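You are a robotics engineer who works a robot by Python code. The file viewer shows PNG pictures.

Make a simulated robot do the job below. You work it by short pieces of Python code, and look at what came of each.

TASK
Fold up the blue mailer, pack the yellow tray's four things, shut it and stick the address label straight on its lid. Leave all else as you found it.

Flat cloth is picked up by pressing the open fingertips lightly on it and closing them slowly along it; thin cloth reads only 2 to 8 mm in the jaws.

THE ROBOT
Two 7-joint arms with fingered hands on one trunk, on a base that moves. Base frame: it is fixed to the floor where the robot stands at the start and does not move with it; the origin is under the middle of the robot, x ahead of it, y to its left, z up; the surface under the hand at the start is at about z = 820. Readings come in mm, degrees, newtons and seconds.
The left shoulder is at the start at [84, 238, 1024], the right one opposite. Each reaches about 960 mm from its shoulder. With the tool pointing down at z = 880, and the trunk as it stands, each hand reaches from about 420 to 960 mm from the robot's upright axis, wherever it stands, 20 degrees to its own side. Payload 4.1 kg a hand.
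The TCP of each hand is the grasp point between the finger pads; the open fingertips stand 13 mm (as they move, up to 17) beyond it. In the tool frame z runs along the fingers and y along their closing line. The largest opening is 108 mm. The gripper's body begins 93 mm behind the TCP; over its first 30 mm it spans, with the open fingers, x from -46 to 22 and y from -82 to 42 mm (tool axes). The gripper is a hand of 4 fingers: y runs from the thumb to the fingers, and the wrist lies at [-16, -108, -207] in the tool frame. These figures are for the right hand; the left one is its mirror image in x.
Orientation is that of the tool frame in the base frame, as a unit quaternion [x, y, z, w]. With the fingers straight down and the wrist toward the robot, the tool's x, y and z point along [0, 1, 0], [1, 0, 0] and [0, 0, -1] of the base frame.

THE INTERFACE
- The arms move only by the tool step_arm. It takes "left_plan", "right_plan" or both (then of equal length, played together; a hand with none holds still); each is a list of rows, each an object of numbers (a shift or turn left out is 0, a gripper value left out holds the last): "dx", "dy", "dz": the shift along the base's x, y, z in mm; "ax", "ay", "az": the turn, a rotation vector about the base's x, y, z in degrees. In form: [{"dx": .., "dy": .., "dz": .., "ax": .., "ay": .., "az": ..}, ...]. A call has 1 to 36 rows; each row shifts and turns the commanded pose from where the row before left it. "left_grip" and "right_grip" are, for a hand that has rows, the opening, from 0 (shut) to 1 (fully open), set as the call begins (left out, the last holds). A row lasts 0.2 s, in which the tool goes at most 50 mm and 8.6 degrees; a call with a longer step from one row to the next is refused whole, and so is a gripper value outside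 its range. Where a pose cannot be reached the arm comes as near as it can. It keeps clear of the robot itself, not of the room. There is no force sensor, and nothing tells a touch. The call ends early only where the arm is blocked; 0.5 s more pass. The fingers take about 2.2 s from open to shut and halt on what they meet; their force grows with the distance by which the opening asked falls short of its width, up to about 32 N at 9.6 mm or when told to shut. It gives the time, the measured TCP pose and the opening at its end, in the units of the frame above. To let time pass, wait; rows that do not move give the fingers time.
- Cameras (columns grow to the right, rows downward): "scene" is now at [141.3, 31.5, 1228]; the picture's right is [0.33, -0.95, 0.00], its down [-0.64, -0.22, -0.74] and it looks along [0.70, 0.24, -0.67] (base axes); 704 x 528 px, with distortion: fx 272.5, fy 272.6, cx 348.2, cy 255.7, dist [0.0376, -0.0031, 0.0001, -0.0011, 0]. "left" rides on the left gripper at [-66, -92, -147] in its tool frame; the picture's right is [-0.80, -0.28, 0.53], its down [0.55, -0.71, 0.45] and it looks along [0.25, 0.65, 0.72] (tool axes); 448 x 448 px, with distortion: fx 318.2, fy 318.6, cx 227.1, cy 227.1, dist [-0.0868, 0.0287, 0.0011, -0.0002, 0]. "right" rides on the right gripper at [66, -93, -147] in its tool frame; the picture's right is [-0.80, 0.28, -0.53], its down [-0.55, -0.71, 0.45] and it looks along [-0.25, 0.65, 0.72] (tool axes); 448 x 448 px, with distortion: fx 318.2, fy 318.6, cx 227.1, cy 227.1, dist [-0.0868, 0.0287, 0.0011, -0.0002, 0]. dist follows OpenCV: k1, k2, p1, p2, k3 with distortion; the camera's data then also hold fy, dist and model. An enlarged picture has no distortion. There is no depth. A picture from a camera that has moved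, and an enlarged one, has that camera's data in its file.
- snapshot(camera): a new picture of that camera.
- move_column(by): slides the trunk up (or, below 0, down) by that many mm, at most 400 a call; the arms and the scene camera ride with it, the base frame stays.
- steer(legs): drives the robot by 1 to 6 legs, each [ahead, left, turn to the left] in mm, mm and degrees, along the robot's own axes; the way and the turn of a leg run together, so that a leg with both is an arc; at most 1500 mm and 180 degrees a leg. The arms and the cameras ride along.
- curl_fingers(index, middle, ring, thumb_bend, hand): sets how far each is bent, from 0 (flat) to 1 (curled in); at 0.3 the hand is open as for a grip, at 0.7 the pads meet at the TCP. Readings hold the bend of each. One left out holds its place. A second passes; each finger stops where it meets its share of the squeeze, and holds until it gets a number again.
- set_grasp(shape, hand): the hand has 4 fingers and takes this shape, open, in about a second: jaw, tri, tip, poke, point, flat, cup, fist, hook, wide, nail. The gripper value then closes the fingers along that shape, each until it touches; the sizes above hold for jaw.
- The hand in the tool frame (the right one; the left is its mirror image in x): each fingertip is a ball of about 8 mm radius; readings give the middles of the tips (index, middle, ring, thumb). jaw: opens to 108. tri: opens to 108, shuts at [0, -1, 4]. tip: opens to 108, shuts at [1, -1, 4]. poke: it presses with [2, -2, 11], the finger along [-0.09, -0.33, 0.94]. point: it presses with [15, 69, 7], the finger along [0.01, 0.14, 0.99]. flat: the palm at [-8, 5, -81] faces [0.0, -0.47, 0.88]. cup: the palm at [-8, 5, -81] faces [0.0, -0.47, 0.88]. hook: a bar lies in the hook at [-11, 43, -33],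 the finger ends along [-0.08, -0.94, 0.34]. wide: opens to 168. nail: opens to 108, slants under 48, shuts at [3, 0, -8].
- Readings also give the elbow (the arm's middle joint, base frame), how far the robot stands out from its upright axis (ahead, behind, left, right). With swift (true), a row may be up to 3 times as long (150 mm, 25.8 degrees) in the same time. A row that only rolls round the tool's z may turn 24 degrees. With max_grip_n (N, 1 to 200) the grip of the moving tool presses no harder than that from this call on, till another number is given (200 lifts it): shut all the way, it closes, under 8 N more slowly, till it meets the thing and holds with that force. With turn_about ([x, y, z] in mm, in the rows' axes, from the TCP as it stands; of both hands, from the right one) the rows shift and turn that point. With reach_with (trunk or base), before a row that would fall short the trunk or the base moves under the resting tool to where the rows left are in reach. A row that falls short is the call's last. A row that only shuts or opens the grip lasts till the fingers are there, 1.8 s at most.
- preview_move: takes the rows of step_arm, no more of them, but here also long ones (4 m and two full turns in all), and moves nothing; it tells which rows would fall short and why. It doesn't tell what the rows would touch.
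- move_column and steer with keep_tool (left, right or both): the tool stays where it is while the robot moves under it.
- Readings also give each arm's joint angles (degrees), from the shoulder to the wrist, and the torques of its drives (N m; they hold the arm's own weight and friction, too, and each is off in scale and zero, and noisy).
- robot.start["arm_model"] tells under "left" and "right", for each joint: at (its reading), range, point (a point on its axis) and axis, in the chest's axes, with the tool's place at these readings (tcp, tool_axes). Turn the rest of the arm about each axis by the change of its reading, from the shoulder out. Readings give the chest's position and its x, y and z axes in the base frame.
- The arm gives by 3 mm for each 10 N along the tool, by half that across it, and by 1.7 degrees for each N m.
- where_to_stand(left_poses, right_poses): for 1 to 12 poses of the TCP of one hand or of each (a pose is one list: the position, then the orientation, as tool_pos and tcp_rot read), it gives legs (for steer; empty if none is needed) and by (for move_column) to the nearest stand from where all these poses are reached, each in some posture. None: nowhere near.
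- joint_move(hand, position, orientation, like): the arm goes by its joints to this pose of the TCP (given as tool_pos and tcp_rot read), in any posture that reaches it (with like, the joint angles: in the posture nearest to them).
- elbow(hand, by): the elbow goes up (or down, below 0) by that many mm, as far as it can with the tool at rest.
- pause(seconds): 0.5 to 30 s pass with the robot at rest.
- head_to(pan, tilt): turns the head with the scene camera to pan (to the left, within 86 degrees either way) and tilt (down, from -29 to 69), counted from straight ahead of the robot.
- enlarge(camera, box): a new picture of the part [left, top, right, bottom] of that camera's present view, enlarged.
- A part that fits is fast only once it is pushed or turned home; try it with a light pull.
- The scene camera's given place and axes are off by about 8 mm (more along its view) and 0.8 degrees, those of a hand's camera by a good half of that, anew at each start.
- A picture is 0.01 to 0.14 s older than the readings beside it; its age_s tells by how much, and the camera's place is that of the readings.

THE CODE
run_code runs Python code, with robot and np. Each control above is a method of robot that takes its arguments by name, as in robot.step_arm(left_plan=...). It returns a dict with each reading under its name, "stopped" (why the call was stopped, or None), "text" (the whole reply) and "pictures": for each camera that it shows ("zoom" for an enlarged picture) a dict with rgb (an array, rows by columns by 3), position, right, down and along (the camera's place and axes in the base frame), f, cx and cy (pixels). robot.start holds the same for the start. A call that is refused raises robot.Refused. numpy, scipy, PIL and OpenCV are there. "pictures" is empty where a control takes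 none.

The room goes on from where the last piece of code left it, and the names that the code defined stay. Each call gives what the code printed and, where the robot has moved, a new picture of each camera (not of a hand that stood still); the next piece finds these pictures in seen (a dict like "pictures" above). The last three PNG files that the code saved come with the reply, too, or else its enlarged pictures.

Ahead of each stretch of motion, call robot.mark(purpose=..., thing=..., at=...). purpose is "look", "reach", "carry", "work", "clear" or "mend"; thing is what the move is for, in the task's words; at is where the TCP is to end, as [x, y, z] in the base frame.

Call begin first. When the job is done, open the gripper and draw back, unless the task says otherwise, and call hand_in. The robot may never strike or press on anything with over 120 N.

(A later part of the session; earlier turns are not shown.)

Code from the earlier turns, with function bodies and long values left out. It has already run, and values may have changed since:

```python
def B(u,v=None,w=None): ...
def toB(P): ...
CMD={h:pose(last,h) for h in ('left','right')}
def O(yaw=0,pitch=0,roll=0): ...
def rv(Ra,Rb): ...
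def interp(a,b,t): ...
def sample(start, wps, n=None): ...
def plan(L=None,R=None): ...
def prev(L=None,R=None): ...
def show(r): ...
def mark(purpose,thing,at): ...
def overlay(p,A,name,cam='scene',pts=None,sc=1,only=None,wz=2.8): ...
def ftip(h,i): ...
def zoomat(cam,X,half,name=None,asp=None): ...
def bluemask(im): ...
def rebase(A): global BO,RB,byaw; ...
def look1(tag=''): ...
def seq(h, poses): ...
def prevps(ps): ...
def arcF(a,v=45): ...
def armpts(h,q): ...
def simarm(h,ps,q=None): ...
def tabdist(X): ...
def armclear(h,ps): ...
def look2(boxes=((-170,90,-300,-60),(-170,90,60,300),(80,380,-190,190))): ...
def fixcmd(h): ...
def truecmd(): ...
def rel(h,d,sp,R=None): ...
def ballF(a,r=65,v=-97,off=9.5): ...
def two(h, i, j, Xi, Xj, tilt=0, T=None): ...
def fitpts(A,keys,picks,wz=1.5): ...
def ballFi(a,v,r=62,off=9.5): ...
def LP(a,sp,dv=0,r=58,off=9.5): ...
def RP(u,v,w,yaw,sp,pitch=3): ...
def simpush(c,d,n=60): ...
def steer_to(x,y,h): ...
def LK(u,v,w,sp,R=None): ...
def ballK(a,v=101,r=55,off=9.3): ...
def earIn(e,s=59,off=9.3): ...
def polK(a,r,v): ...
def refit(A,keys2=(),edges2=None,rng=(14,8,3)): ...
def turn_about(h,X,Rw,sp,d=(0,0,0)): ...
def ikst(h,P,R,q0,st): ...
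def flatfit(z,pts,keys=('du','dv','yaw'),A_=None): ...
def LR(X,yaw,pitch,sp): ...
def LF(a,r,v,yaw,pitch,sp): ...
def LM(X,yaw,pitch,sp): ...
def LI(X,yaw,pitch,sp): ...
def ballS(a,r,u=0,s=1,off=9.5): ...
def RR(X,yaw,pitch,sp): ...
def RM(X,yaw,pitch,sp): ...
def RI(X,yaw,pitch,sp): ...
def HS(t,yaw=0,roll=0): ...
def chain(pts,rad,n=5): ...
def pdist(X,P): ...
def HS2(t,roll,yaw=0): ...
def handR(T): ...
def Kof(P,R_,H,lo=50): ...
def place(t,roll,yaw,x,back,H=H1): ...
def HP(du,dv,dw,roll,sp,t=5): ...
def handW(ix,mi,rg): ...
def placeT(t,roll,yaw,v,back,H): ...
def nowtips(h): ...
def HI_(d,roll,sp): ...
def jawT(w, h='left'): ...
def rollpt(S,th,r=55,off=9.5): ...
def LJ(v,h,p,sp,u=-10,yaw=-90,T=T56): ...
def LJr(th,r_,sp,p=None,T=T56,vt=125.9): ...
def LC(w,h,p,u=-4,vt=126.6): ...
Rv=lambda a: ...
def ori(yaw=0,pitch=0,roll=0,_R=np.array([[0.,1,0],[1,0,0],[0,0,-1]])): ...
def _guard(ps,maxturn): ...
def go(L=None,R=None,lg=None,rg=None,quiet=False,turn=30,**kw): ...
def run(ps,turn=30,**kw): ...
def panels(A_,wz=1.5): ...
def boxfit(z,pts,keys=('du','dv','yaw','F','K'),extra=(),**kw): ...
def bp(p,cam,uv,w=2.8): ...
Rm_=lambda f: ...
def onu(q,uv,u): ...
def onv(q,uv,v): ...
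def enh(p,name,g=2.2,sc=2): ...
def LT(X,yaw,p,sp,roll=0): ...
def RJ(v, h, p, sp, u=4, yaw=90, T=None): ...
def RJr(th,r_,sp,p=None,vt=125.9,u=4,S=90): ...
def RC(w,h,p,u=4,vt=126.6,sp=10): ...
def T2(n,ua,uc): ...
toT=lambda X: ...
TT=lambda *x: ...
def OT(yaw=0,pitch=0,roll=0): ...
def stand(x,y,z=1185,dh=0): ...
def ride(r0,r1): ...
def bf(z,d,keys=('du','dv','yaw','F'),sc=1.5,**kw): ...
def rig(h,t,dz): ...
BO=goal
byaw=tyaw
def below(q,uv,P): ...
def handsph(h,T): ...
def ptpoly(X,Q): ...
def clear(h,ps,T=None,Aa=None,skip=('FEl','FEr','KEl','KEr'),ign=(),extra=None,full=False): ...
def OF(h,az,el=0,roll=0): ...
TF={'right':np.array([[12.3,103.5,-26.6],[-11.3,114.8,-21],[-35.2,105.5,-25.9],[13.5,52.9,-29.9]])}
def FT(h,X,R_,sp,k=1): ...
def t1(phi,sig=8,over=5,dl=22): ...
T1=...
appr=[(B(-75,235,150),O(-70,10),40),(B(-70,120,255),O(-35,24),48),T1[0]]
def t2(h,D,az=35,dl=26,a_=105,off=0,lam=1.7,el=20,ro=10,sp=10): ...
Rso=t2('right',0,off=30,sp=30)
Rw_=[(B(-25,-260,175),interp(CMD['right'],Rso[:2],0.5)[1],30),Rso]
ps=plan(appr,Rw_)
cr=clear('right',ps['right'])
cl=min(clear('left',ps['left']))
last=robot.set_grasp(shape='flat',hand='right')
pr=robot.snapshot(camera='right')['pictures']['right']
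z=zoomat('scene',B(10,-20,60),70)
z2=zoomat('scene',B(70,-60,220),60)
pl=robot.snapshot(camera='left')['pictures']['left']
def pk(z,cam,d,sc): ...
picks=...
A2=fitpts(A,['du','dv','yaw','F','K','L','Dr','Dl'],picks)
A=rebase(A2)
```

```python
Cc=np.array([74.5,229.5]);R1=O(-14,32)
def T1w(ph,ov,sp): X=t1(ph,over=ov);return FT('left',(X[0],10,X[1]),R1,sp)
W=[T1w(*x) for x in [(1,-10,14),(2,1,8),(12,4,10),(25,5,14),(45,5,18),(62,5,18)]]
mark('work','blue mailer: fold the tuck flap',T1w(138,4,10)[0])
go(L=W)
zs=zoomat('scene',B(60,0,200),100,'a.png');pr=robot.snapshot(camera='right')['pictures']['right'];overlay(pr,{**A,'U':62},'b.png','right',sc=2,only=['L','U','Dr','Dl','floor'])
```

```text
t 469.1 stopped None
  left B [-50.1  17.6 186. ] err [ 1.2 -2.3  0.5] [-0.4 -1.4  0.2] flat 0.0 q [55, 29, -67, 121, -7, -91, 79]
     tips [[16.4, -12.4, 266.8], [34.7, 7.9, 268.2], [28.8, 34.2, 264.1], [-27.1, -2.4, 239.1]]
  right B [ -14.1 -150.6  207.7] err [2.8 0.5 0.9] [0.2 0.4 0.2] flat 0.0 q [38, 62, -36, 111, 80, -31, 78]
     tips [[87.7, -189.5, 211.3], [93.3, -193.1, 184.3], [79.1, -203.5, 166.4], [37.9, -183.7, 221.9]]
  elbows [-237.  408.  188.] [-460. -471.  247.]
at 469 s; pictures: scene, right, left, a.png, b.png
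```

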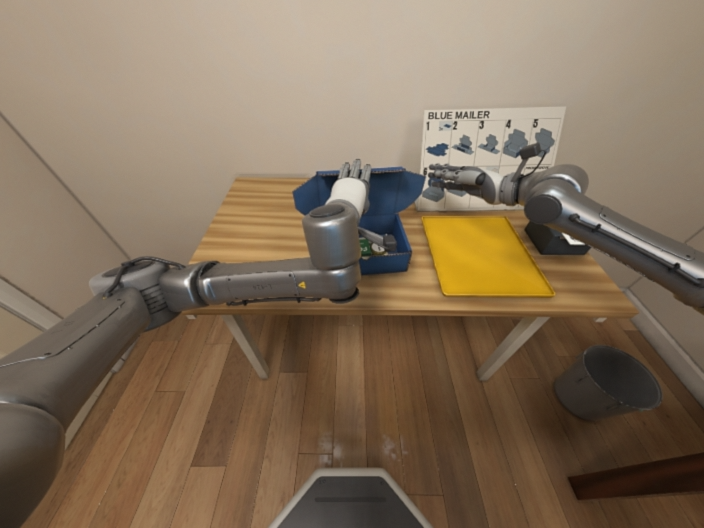

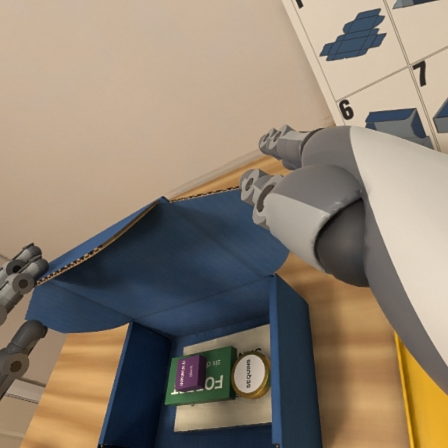

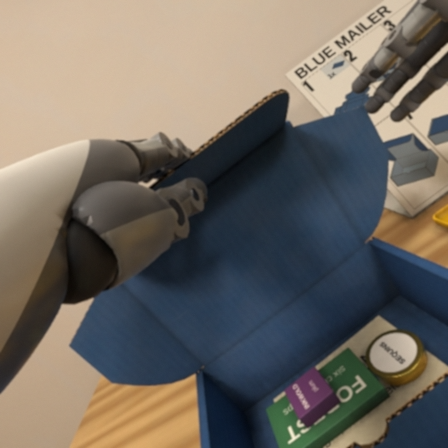

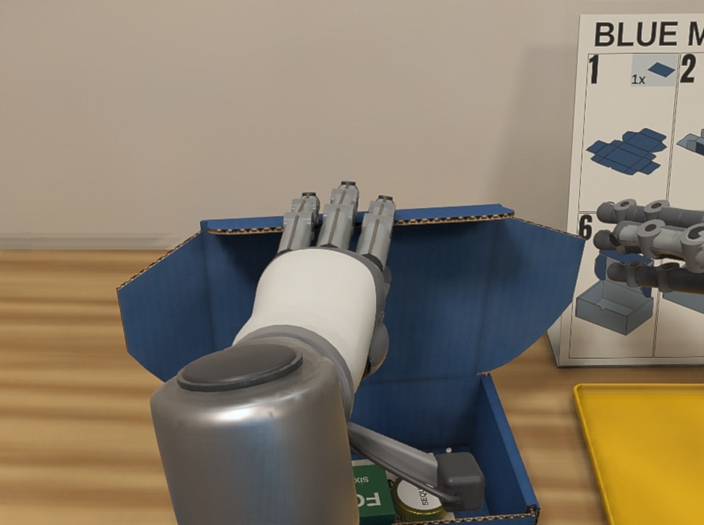

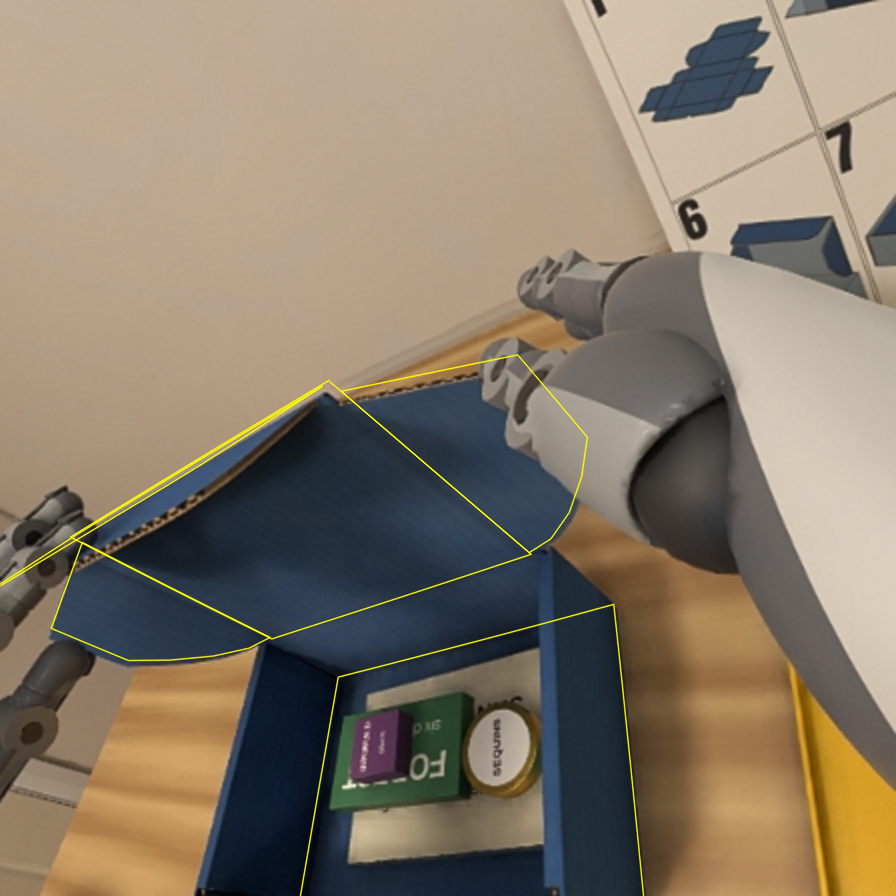

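```python
W=[T1w(*x) for x in [(82,4,18),(100,3,16),(120,3,14),(138,3,12)]]
go(L=W)
zs=zoomat('scene',B(60,0,200),100,'a.png');pr=robot.snapshot(camera='right')['pictures']['right'];overlay(pr,{**A,'U':138},'b.png','right',sc=2,only=['L','U','Dr','Dl','floor']);print(last['right_fingertips'],last['left_fingertips'])
```

```text
t 470.9 stopped None
  left B [-50.   19.1 117.6] err [ 1.3 -0.8  0.9] [ 0.  -0.8  0. ] flat 103.7 q [49, 29, -71, 116, -14, -85, 82]
     tips [[17.1, -10.7, 195.3], [34.3, 9.1, 202.5], [30.7, 34.4, 197.8], [-25.9, -1.8, 172.3]]
  right B [ -15.4 -151.9  207.8] err [ 1.5 -0.8  1. ] [0.1 0.3 0.1] flat 0.0 q [38, 63, -36, 111, 80, -31, 78]
     tips [[86.0, -190.3, 212.0], [91.9, -194.7, 184.6], [77.7, -205.1, 166.7], [36.6, -185.1, 222.1]]
  elbows [-261.  411.  159.] [-461. -473.  250.]
[[13.2, 104.3, -26.9], [-12.3, 115.3, -21.0], [-35.2, 106.2, -26.0], [13.7, 53.7, -30.5]] [[-12.4, 102.9, -26.2], [11.0, 116.8, -25.7], [34.6, 106.1, -26.9], [-14.2, 53.6, -30.6]]
at 471 s; pictures: scene, left, a.png, b.png
```

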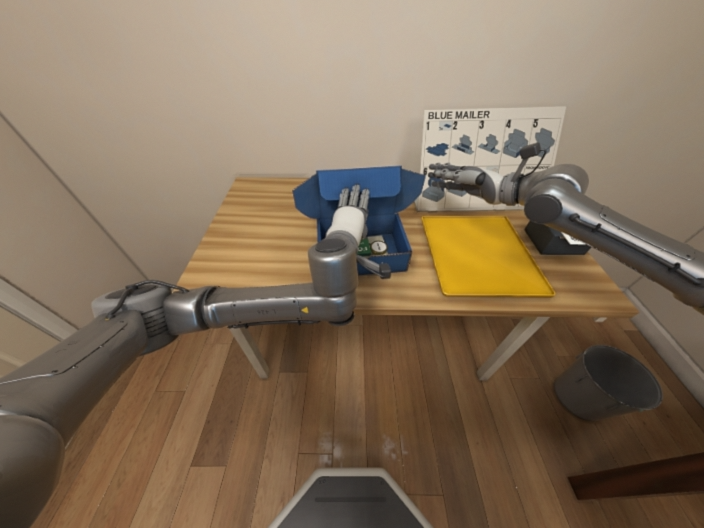

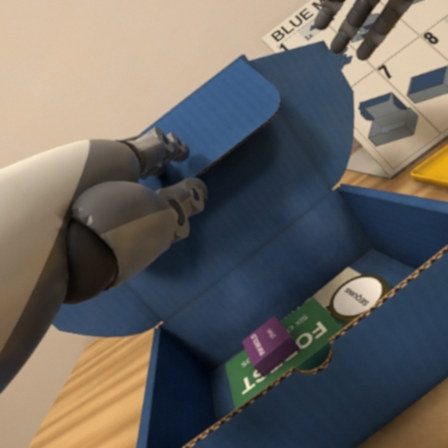

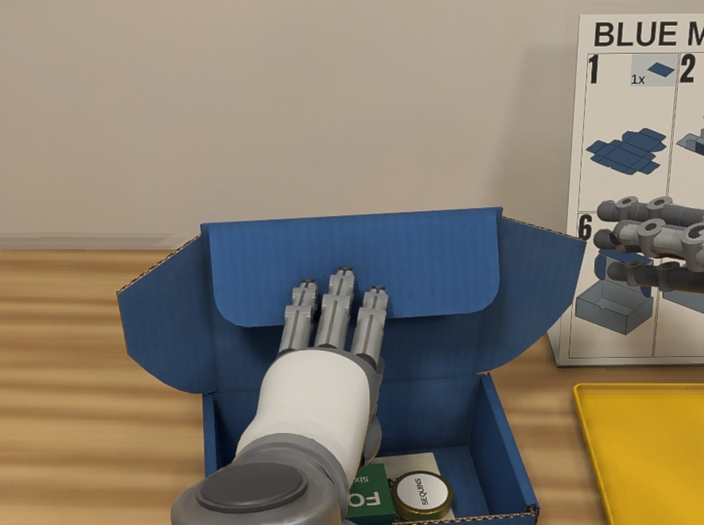

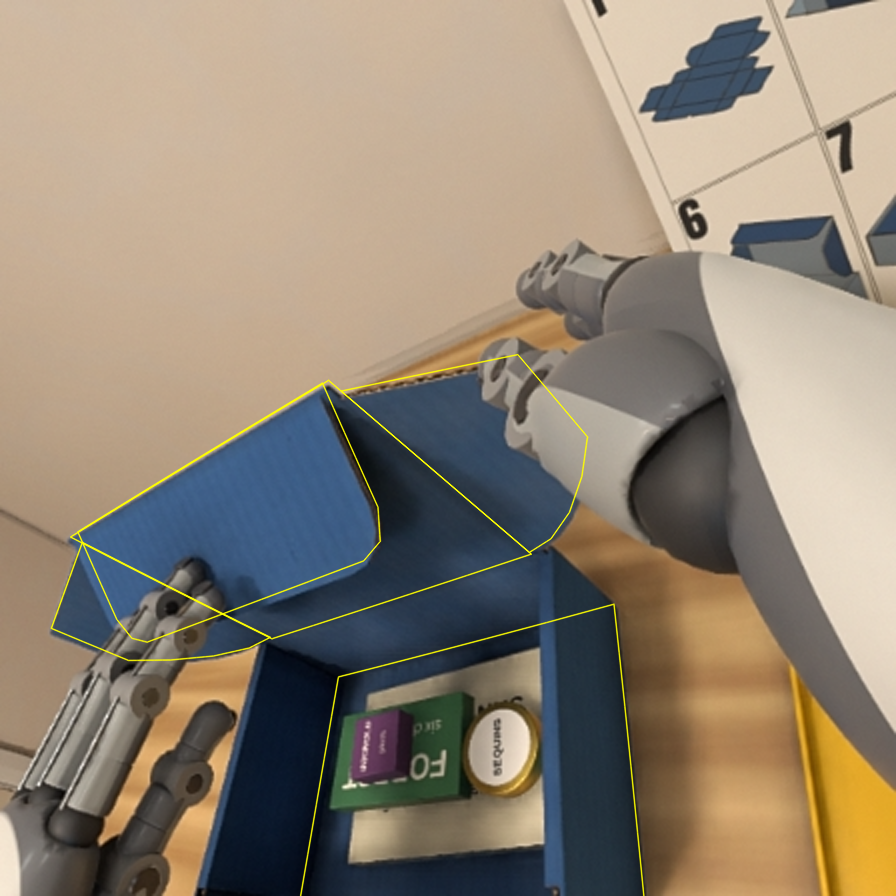

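```python
Wb=[T1w(*x) for x in [(115,2,22),(88,1,26),(66,-3,24)]]
Lso=t2('left',25,off=14,lam=0.6,sp=22)
W2=[FT('left',(-6,50,280),O(-10,30),36),FT('left',(-5,175,262),interp((Lso[0],R1),Lso[:2],0.6)[1],48),FT('left',(50,215,205),Lso[1],44),Lso]
ps=plan(Wb+W2);print(len(ps['left']),prev(Wb+W2)[1][:100],armclear('left',ps['left']))
for U in (55,72): print(U,clear('left',sample(Wb[-1][:2],W2),T=TF['left'],Aa={**A,'U':U}))
Rw_=[t2('right',0,off=10,lam=0.6,sp=4)];print(clear('right',plan(None,Rw_)['right'],T=TF['right'],Aa={**A,'U':65}))
```

```text
18 every row is in reach
left fingertips at the last pose, as now bent (base frame): [[498.0, 536.0, 10 (185, array([ 24.,  29., -14., 123.,  46., -63.,  86.]))
55 [(0, 'md5', 'U'), (14, 'md5', 'U'), (12, 'md5', 'U'), (17, 'md5', 'U'), (27, 'md5', 'U'), (42, 'ix5', 'U'), (55, 'ix5', 'U'), (69, 'ix5', 'U'), (56, 'md5', 'Dl'), (44, 'md5', 'Dl'), (38, 'md5', 'Dl'), (40, 'md5', 'Dl'), (29, 'md5', 'Dl'), (22, 'ix5', 'Dl'), (18, 'rg4', 'Dl')]
72 [(15, 'rg5', 'U'), (23, 'md5', 'U'), (21, 'md5', 'U'), (23, 'md5', 'U'), (31, 'md5', 'U'), (45, 'md5', 'U'), (57, 'ix5', 'U'), (71, 'ix5', 'U'), (56, 'md5', 'Dl'), (44, 'md5', 'Dl'), (38, 'md5', 'Dl'), (40, 'md5', 'Dl'), (29, 'md5', 'Dl'), (22, 'ix5', 'Dl'), (18, 'rg4', 'Dl')]
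[(13, 'ix5', 'Dr'), (13, 'ix5', 'Dr'), (15, 'ix5', 'Dr'), (14, 'rg5', 'Dr'), (13, 'rg4', 'Dr')]
at 471 s; pictures: scene
```

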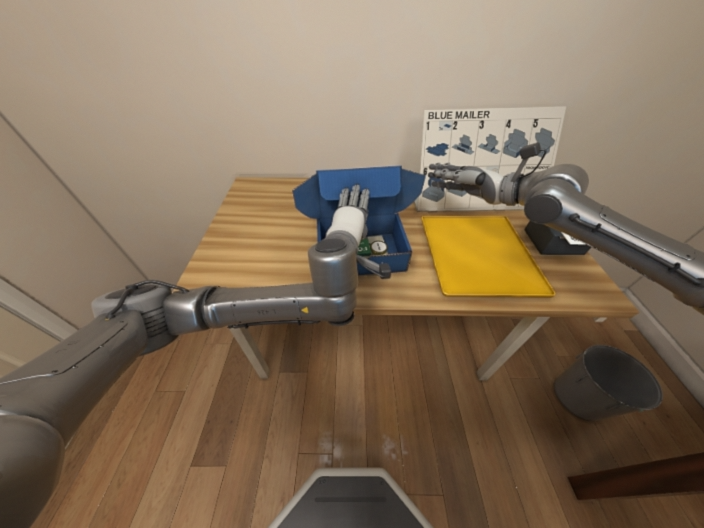

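```python
mark('reach','blue mailer: both dust flaps',Lso[0])
go(L=Wb+W2,R=Rw_,turn=100)
zs=zoomat('scene',B(50,0,170),105,'a.png');enh(zs,'a.png',1.2,1.5)
pr=robot.snapshot(camera='right')['pictures']['right'];pl=robot.snapshot(camera='left')['pictures']['left'];enh(pr,'b.png',1.3,2);enh(pl,'c.png',1.3,2)
```

```text
t 476.2 stopped None
  left B [-28.1 137.6 204.8] err [ 0.3 -0.1 -0.8] [-0.2  0.2 -0. ] flat 103.7 q [25, 34, -18, 124, 45, -58, 91]
     tips [[74.9, 166.0, 208.3], [82.1, 169.4, 181.6], [68.0, 181.3, 163.1], [26.7, 165.8, 219.6]]
  right B [  -1.8 -140.7  205.2] err [ 0.3  0.1 -0.7] [0.3 0.5 0.2] flat 0.0 q [42, 60, -36, 105, 93, -35, 64]
     tips [[103.4, -168.5, 208.9], [109.0, -173.0, 181.6], [95.8, -184.6, 163.6], [53.1, -168.8, 219.2]]
  elbows [-373.  501.   93.] [-437. -459.  254.]
at 476 s; pictures: scene, right, left, a.png, b.png, c.png
```

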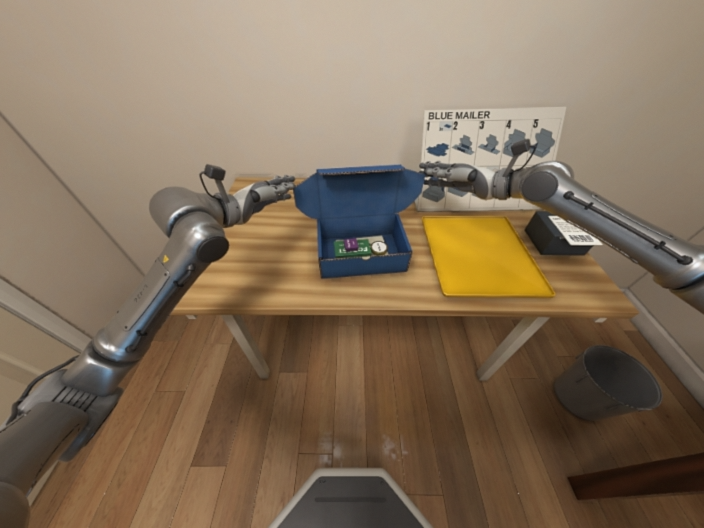

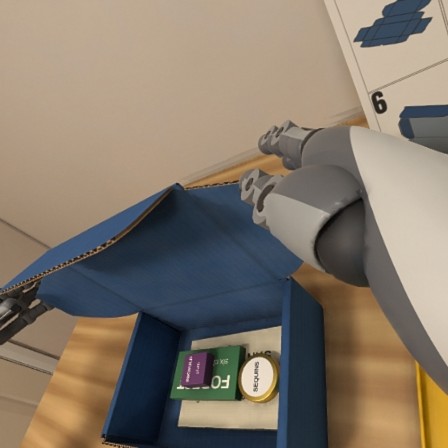

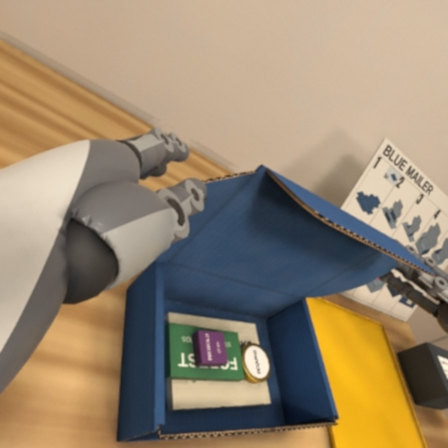

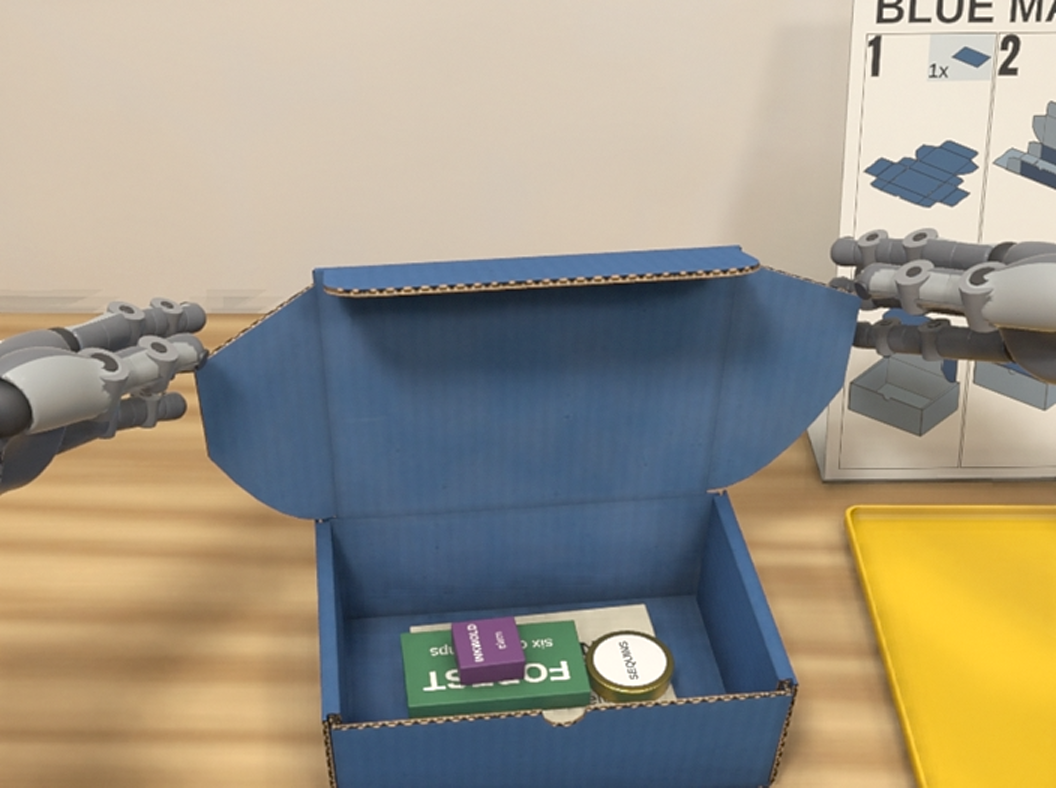

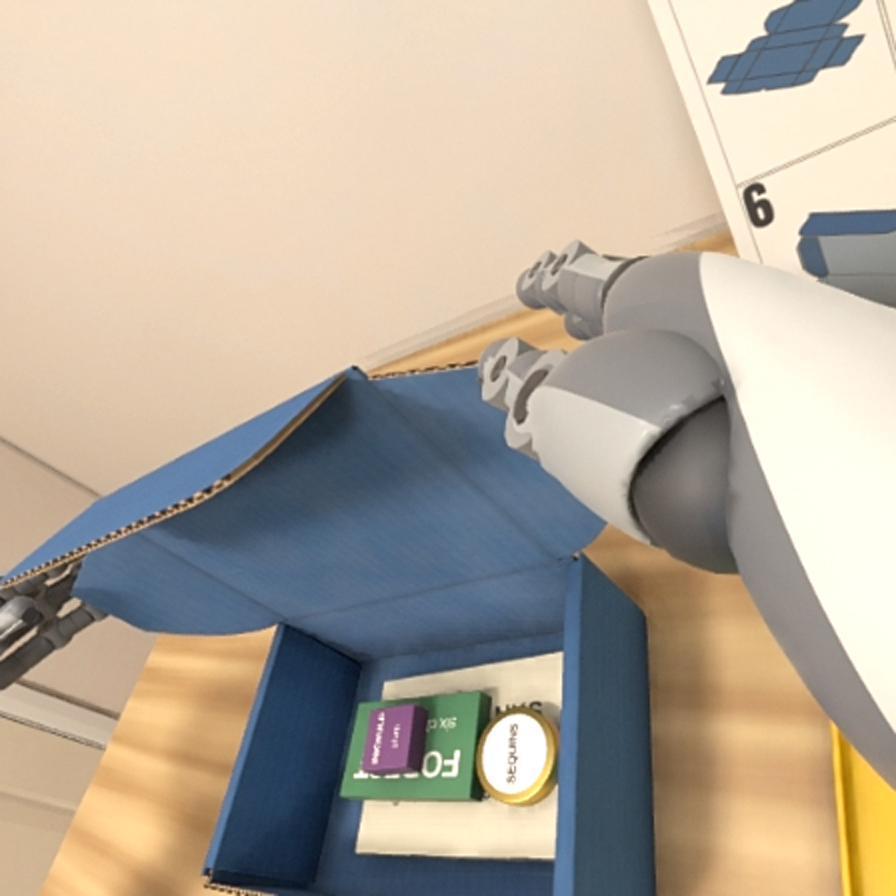

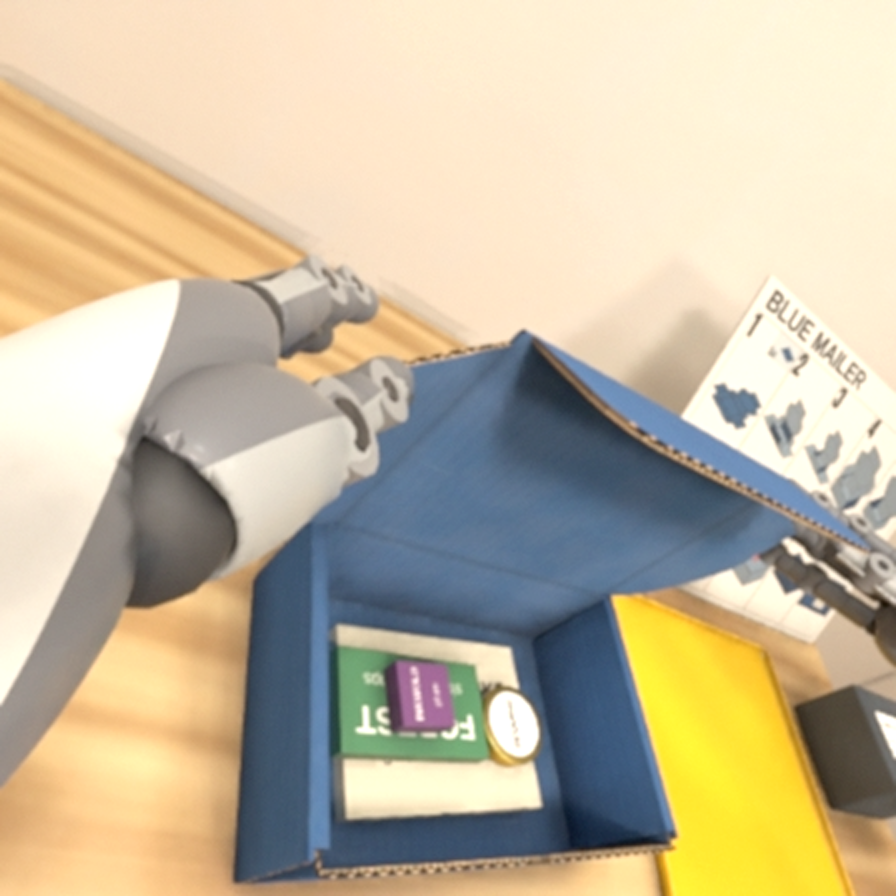

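```python
def pair(rows_,**kw): return {'right':[t2('right',r,lam=0.6,off=o,**kw)[:2] for r,l,o in rows_],'left':[t2('left',l,lam=0.6,off=o,**kw)[:2] for r,l,o in rows_]}
ps=pair([(0,25,0),(8,27,-3),(18,31,-3),(30,38,-3),(42,46,-3),(54,54,-3)])
print(armclear('left',ps['left']),armclear('right',ps['right']))
mark('work','blue mailer: fold both dust flaps in',t2('right',96)[0])
run(ps)
zs=zoomat('scene',B(50,0,170),105);overlay(zs,{**A,'U':68,'Dl':54,'Dr':54},'a.png',sc=1.5,only=['L','Dl','Dr','F'])
pr=robot.snapshot(camera='right')['pictures']['right'];pl=robot.snapshot(camera='left')['pictures']['left'];enh(pr,'b.png',1.3,2);enh(pl,'c.png',1.3,2)
```

```text
(219, array([ 24.,  30., -21., 129.,  37., -62.,  95.])) (266, array([ 34.,  60., -34., 119.,  75., -33.,  81.]))
t 477.9 stopped None
  left B [-62.6 103.4 205.6] err [1.6 1.1 0.4] [-0.3  0.   0.6] flat 103.7 q [24, 30, -21, 129, 36, -62, 96]
     tips [[42.1, 134.7, 209.1], [46.8, 136.2, 184.5], [33.1, 148.0, 164.2], [-8.1, 132.1, 220.5]]
  right B [ -63.8 -104.8  203.9] err [ 0.3 -2.4 -1.3] [ 0.   0.4 -0.5] flat 0.0 q [35, 62, -36, 120, 74, -31, 83]
     tips [[41.0, -133.7, 207.9], [47.7, -138.9, 180.8], [33.0, -150.6, 163.2], [-9.3, -133.4, 218.1]]
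  elbows [-379.  474.   76.] [-469. -473.  233.]
at 478 s; pictures: scene, right, left, a.png, b.png, c.png
```

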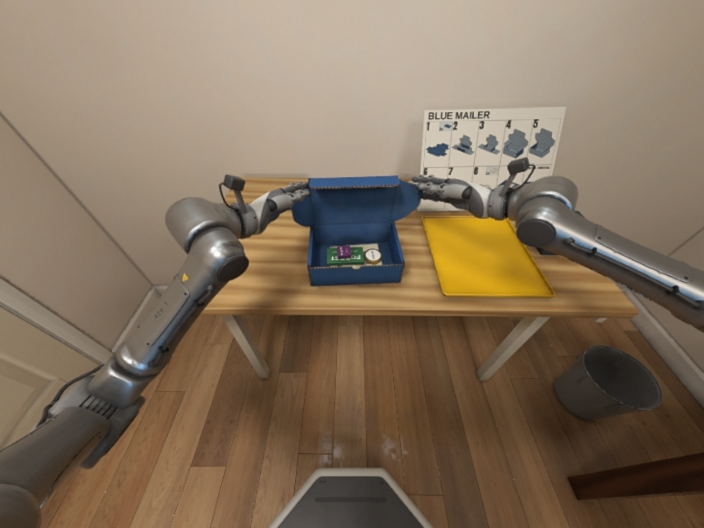

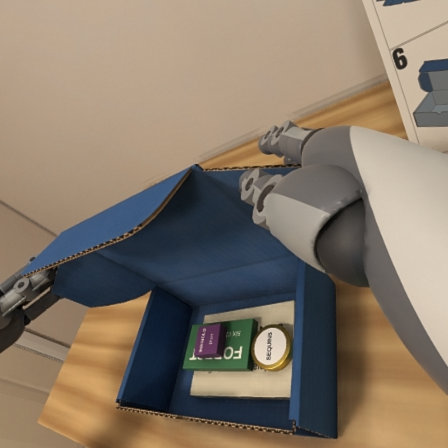

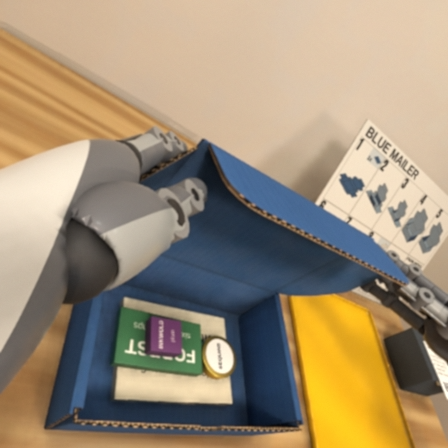

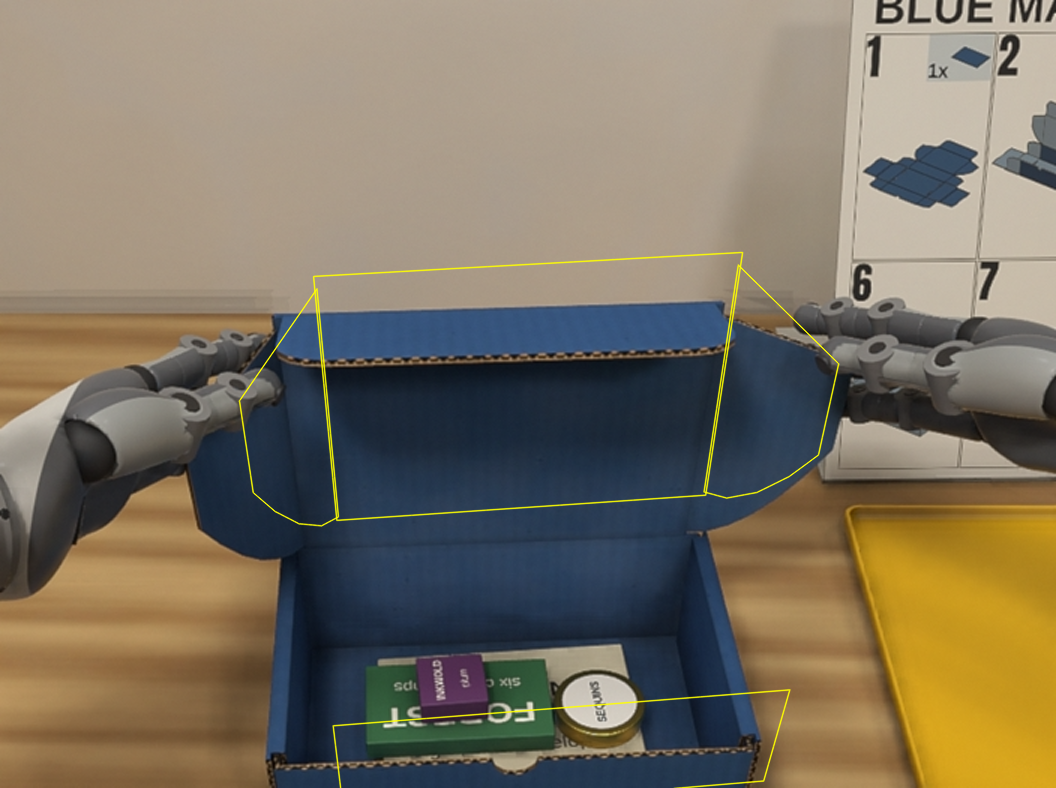

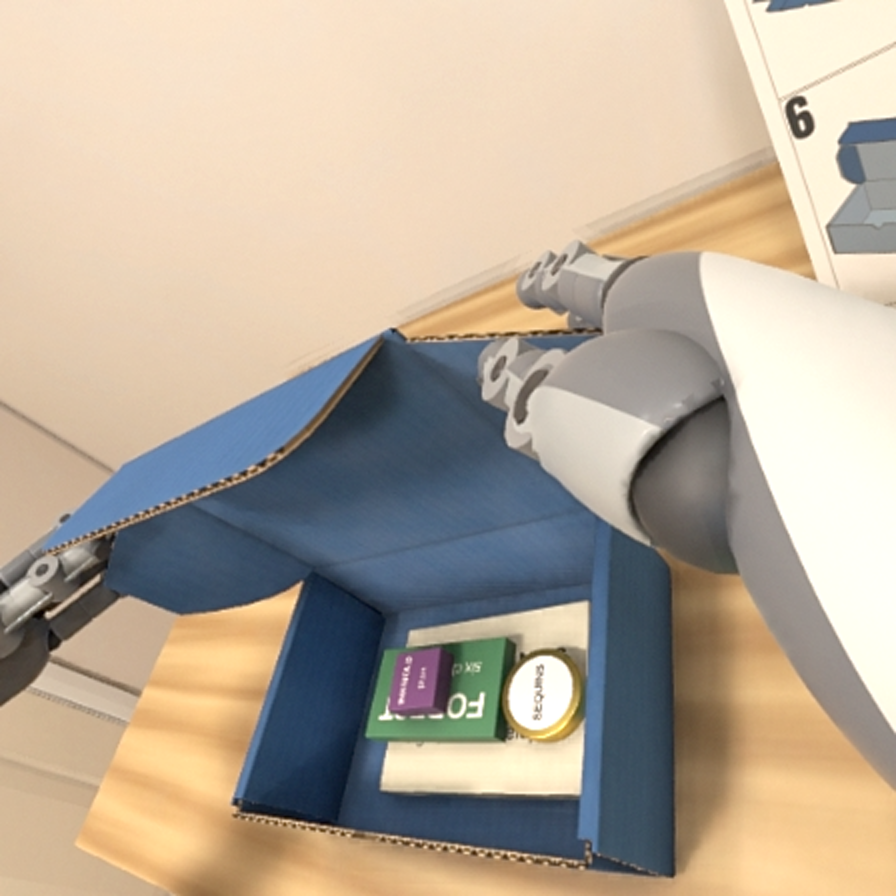

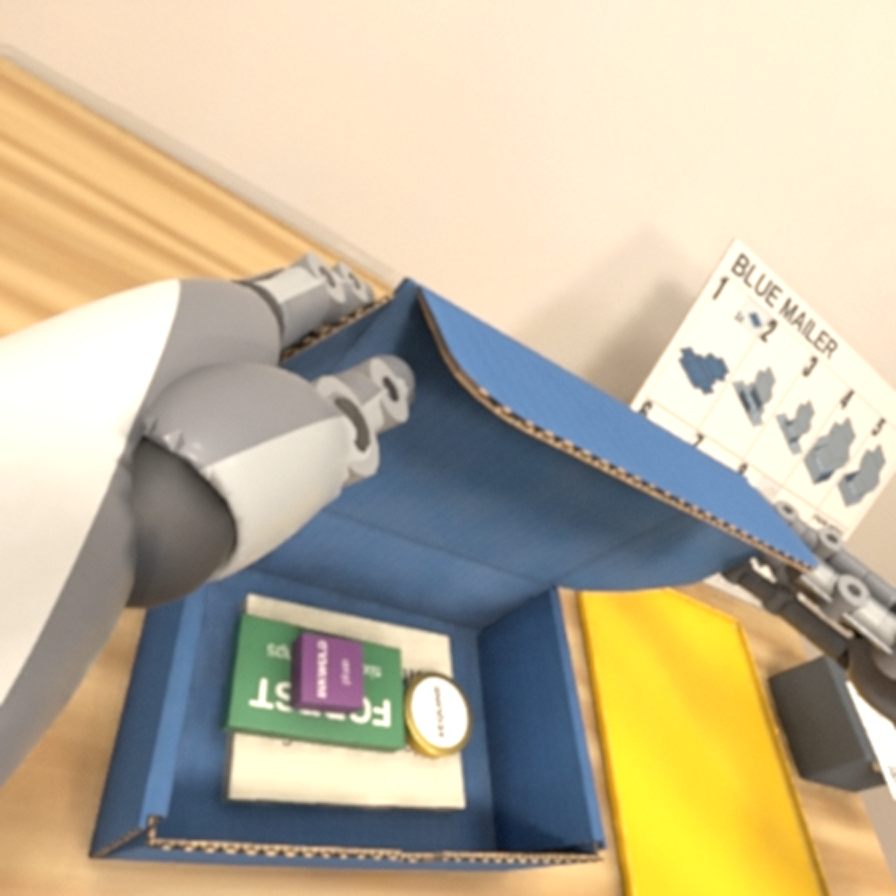

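```python
import inspect
print(A)
s=robot.snapshot(camera='scene')
```

```text
{'F': np.float64(85.38375873515766), 'K': np.float64(90.58489168329531), 'FEl': np.float64(90.05358735543143), 'FEr': 90, 'KEl': np.float64(90.12568424593728), 'KEr': 90, 'Sl': 90, 'Sr': 90, 'Tl': 90, 'Tr': 90, 'Il': 90, 'Ir': 90, 'L': np.float64(0.03038356899568792), 'Dl': np.float64(25.185116581428506), 'Dr': np.float64(-0.5021700794178241), 'U': 0, 'du': 0, 'dv': 0, 'yaw': 0, 'tilt': 0, 'roll': 0, 'dw': 0, 'rx': 0, 'ry': 0}
at 478 s; pictures: none, as the robot has not moved
```

```python
zs=zoomat('scene',B(0,0,100),110,'zs0.png')
print(zs['rgb'].shape)
enh(zs,'a.png',1.3,1.5)
pl=robot.snapshot(camera='left')['pictures']['left'];pr=robot.snapshot(camera='right')['pictures']['right']
enh(pl,'b.png',1.2,2);enh(pr,'c.png',1.2,2)
```

```text
(525, 704, 3)
at 478 s; pictures: a.png, b.png, c.png
```

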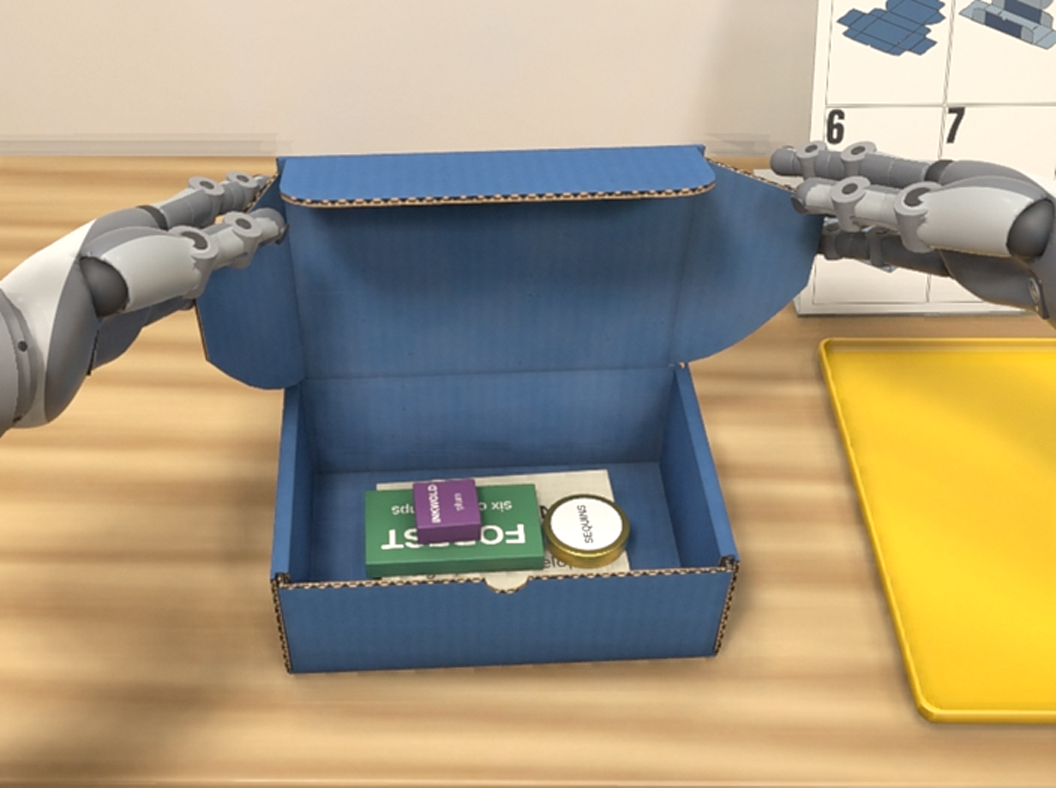

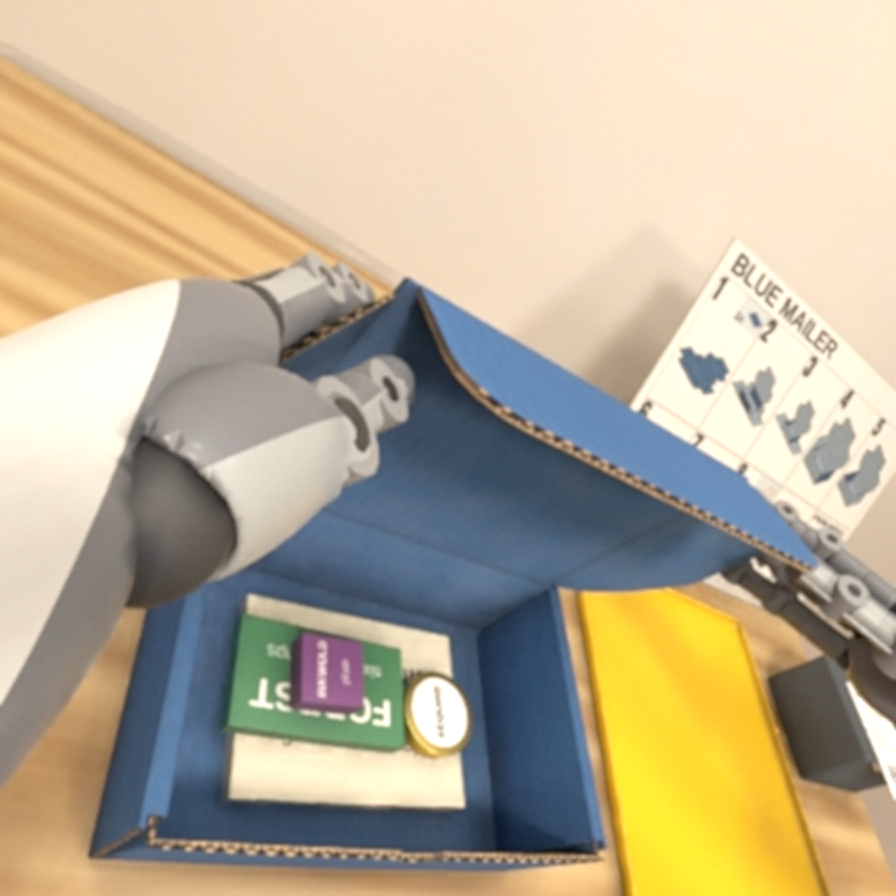

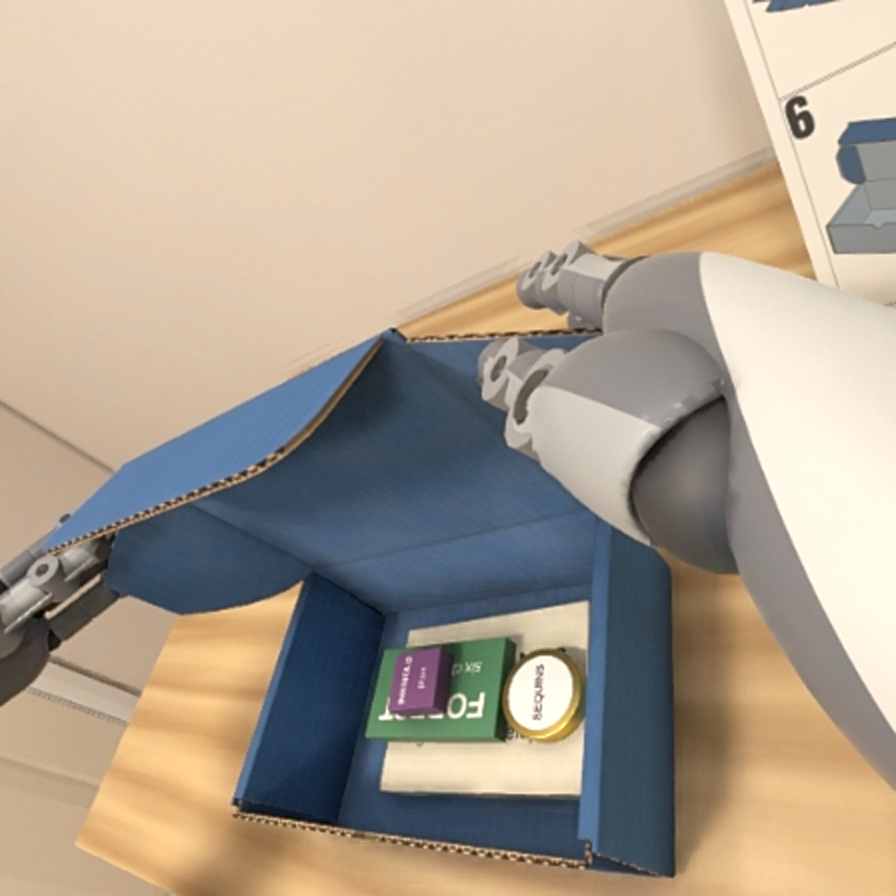

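```python
Pn=panels({**A,'Dl':0,'Dr':0,'U':0},1.5)
for n in ['F','K','L','U','Dl','Dr','Sl','Sr','Tl','Tr','Il']:
    print(n,Pn[n].round(0).tolist())
A2=bf(zs,{('F',2):(277,584),('F',1):(737,566),('Sl',0):(288,671),('Sr',0):(719,654),('L',2):(277,157),('L',1):(704,146),('Sr',2):(689,364),('Dr',5):(815,196),('Dr',4):(806,286),('Dl',4):(208,360)},keys=('du','dv','yaw','F','L','Dl','Dr'),U=68,Dl=50,Dr=25)
overlay(zs,A2,'a.png',sc=1.5,only=['F','K','L','U','Dl','Dr','Sl','Sr','Tl','Tr'])
overlay(pr,A2,'b.png',cam='right',sc=2,only=['F','K','L','U','Dl','Dr','Sl','Sr','Tl','Tr'])
overlay(pl,A2,'c.png',cam='left',sc=2,only=['F','K','L','U','Dl','Dr','Sl','Sr','Tl','Tr'])
```

```text
F [[-76.0, -112.0, 2.0], [-83.0, -112.0, 78.0], [-83.0, 112.0, 78.0], [-76.0, 112.0, 2.0]]
K [[76.0, -112.0, 2.0], [76.0, -112.0, 79.0], [76.0, 112.0, 79.0], [76.0, 112.0, 2.0]]
L [[76.0, -105.0, 79.0], [74.0, -105.0, 229.0], [74.0, 105.0, 229.0], [76.0, 105.0, 79.0]]
U [[74.0, -100.0, 229.0], [74.0, -100.0, 283.0], [73.0, -94.0, 296.0], [73.0, -82.0, 301.0], [73.0, 82.0, 301.0], [73.0, 94.0, 296.0], [74.0, 100.0, 283.0], [74.0, 100.0, 229.0]]
Dl [[76.0, 105.0, 81.0], [76.0, 121.0, 86.0], [75.0, 140.0, 101.0], [75.0, 158.0, 122.0], [75.0, 172.0, 144.0], [74.0, 172.0, 198.0], [74.0, 105.0, 222.0]]
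Dr [[76.0, -105.0, 81.0], [76.0, -121.0, 86.0], [75.0, -140.0, 101.0], [75.0, -158.0, 122.0], [75.0, -172.0, 144.0], [74.0, -172.0, 198.0], [74.0, -105.0, 222.0]]
Sl [[-78.0, 116.0, 2.0], [-78.0, 116.0, 79.0], [78.0, 116.0, 79.0], [78.0, 116.0, 2.0]]
Sr [[-78.0, -116.0, 2.0], [-78.0, -116.0, 79.0], [78.0, -116.0, 79.0], [78.0, -116.0, 2.0]]
Tl [[-74.0, 116.0, 79.0], [-74.0, 110.0, 79.0], [74.0, 110.0, 79.0], [74.0, 116.0, 79.0]]
Tr [[-74.0, -116.0, 79.0], [-74.0, -110.0, 79.0], [74.0, -110.0, 79.0], [74.0, -116.0, 79.0]]
Il [[-74.0, 110.0, 79.0], [-71.0, 110.0, 4.0], [71.0, 110.0, 4.0], [74.0, 110.0, 79.0]]
{'du': -29.0, 'dv': 23.1, 'yaw': -3.0, 'F': 86.2, 'L': 3.5, 'Dl': 50.9, 'Dr': 5.4} [ 1.6  0.6 -3.1  0.2  0.6  1.5 -1.6  0.6 -0.3 -0.4 -0.7 -1.5 -2.5 -1.1  6.4  1.5 -0.3 -2.6 -0.2  0.4]
at 478 s; pictures: a.png, b.png, c.png
```

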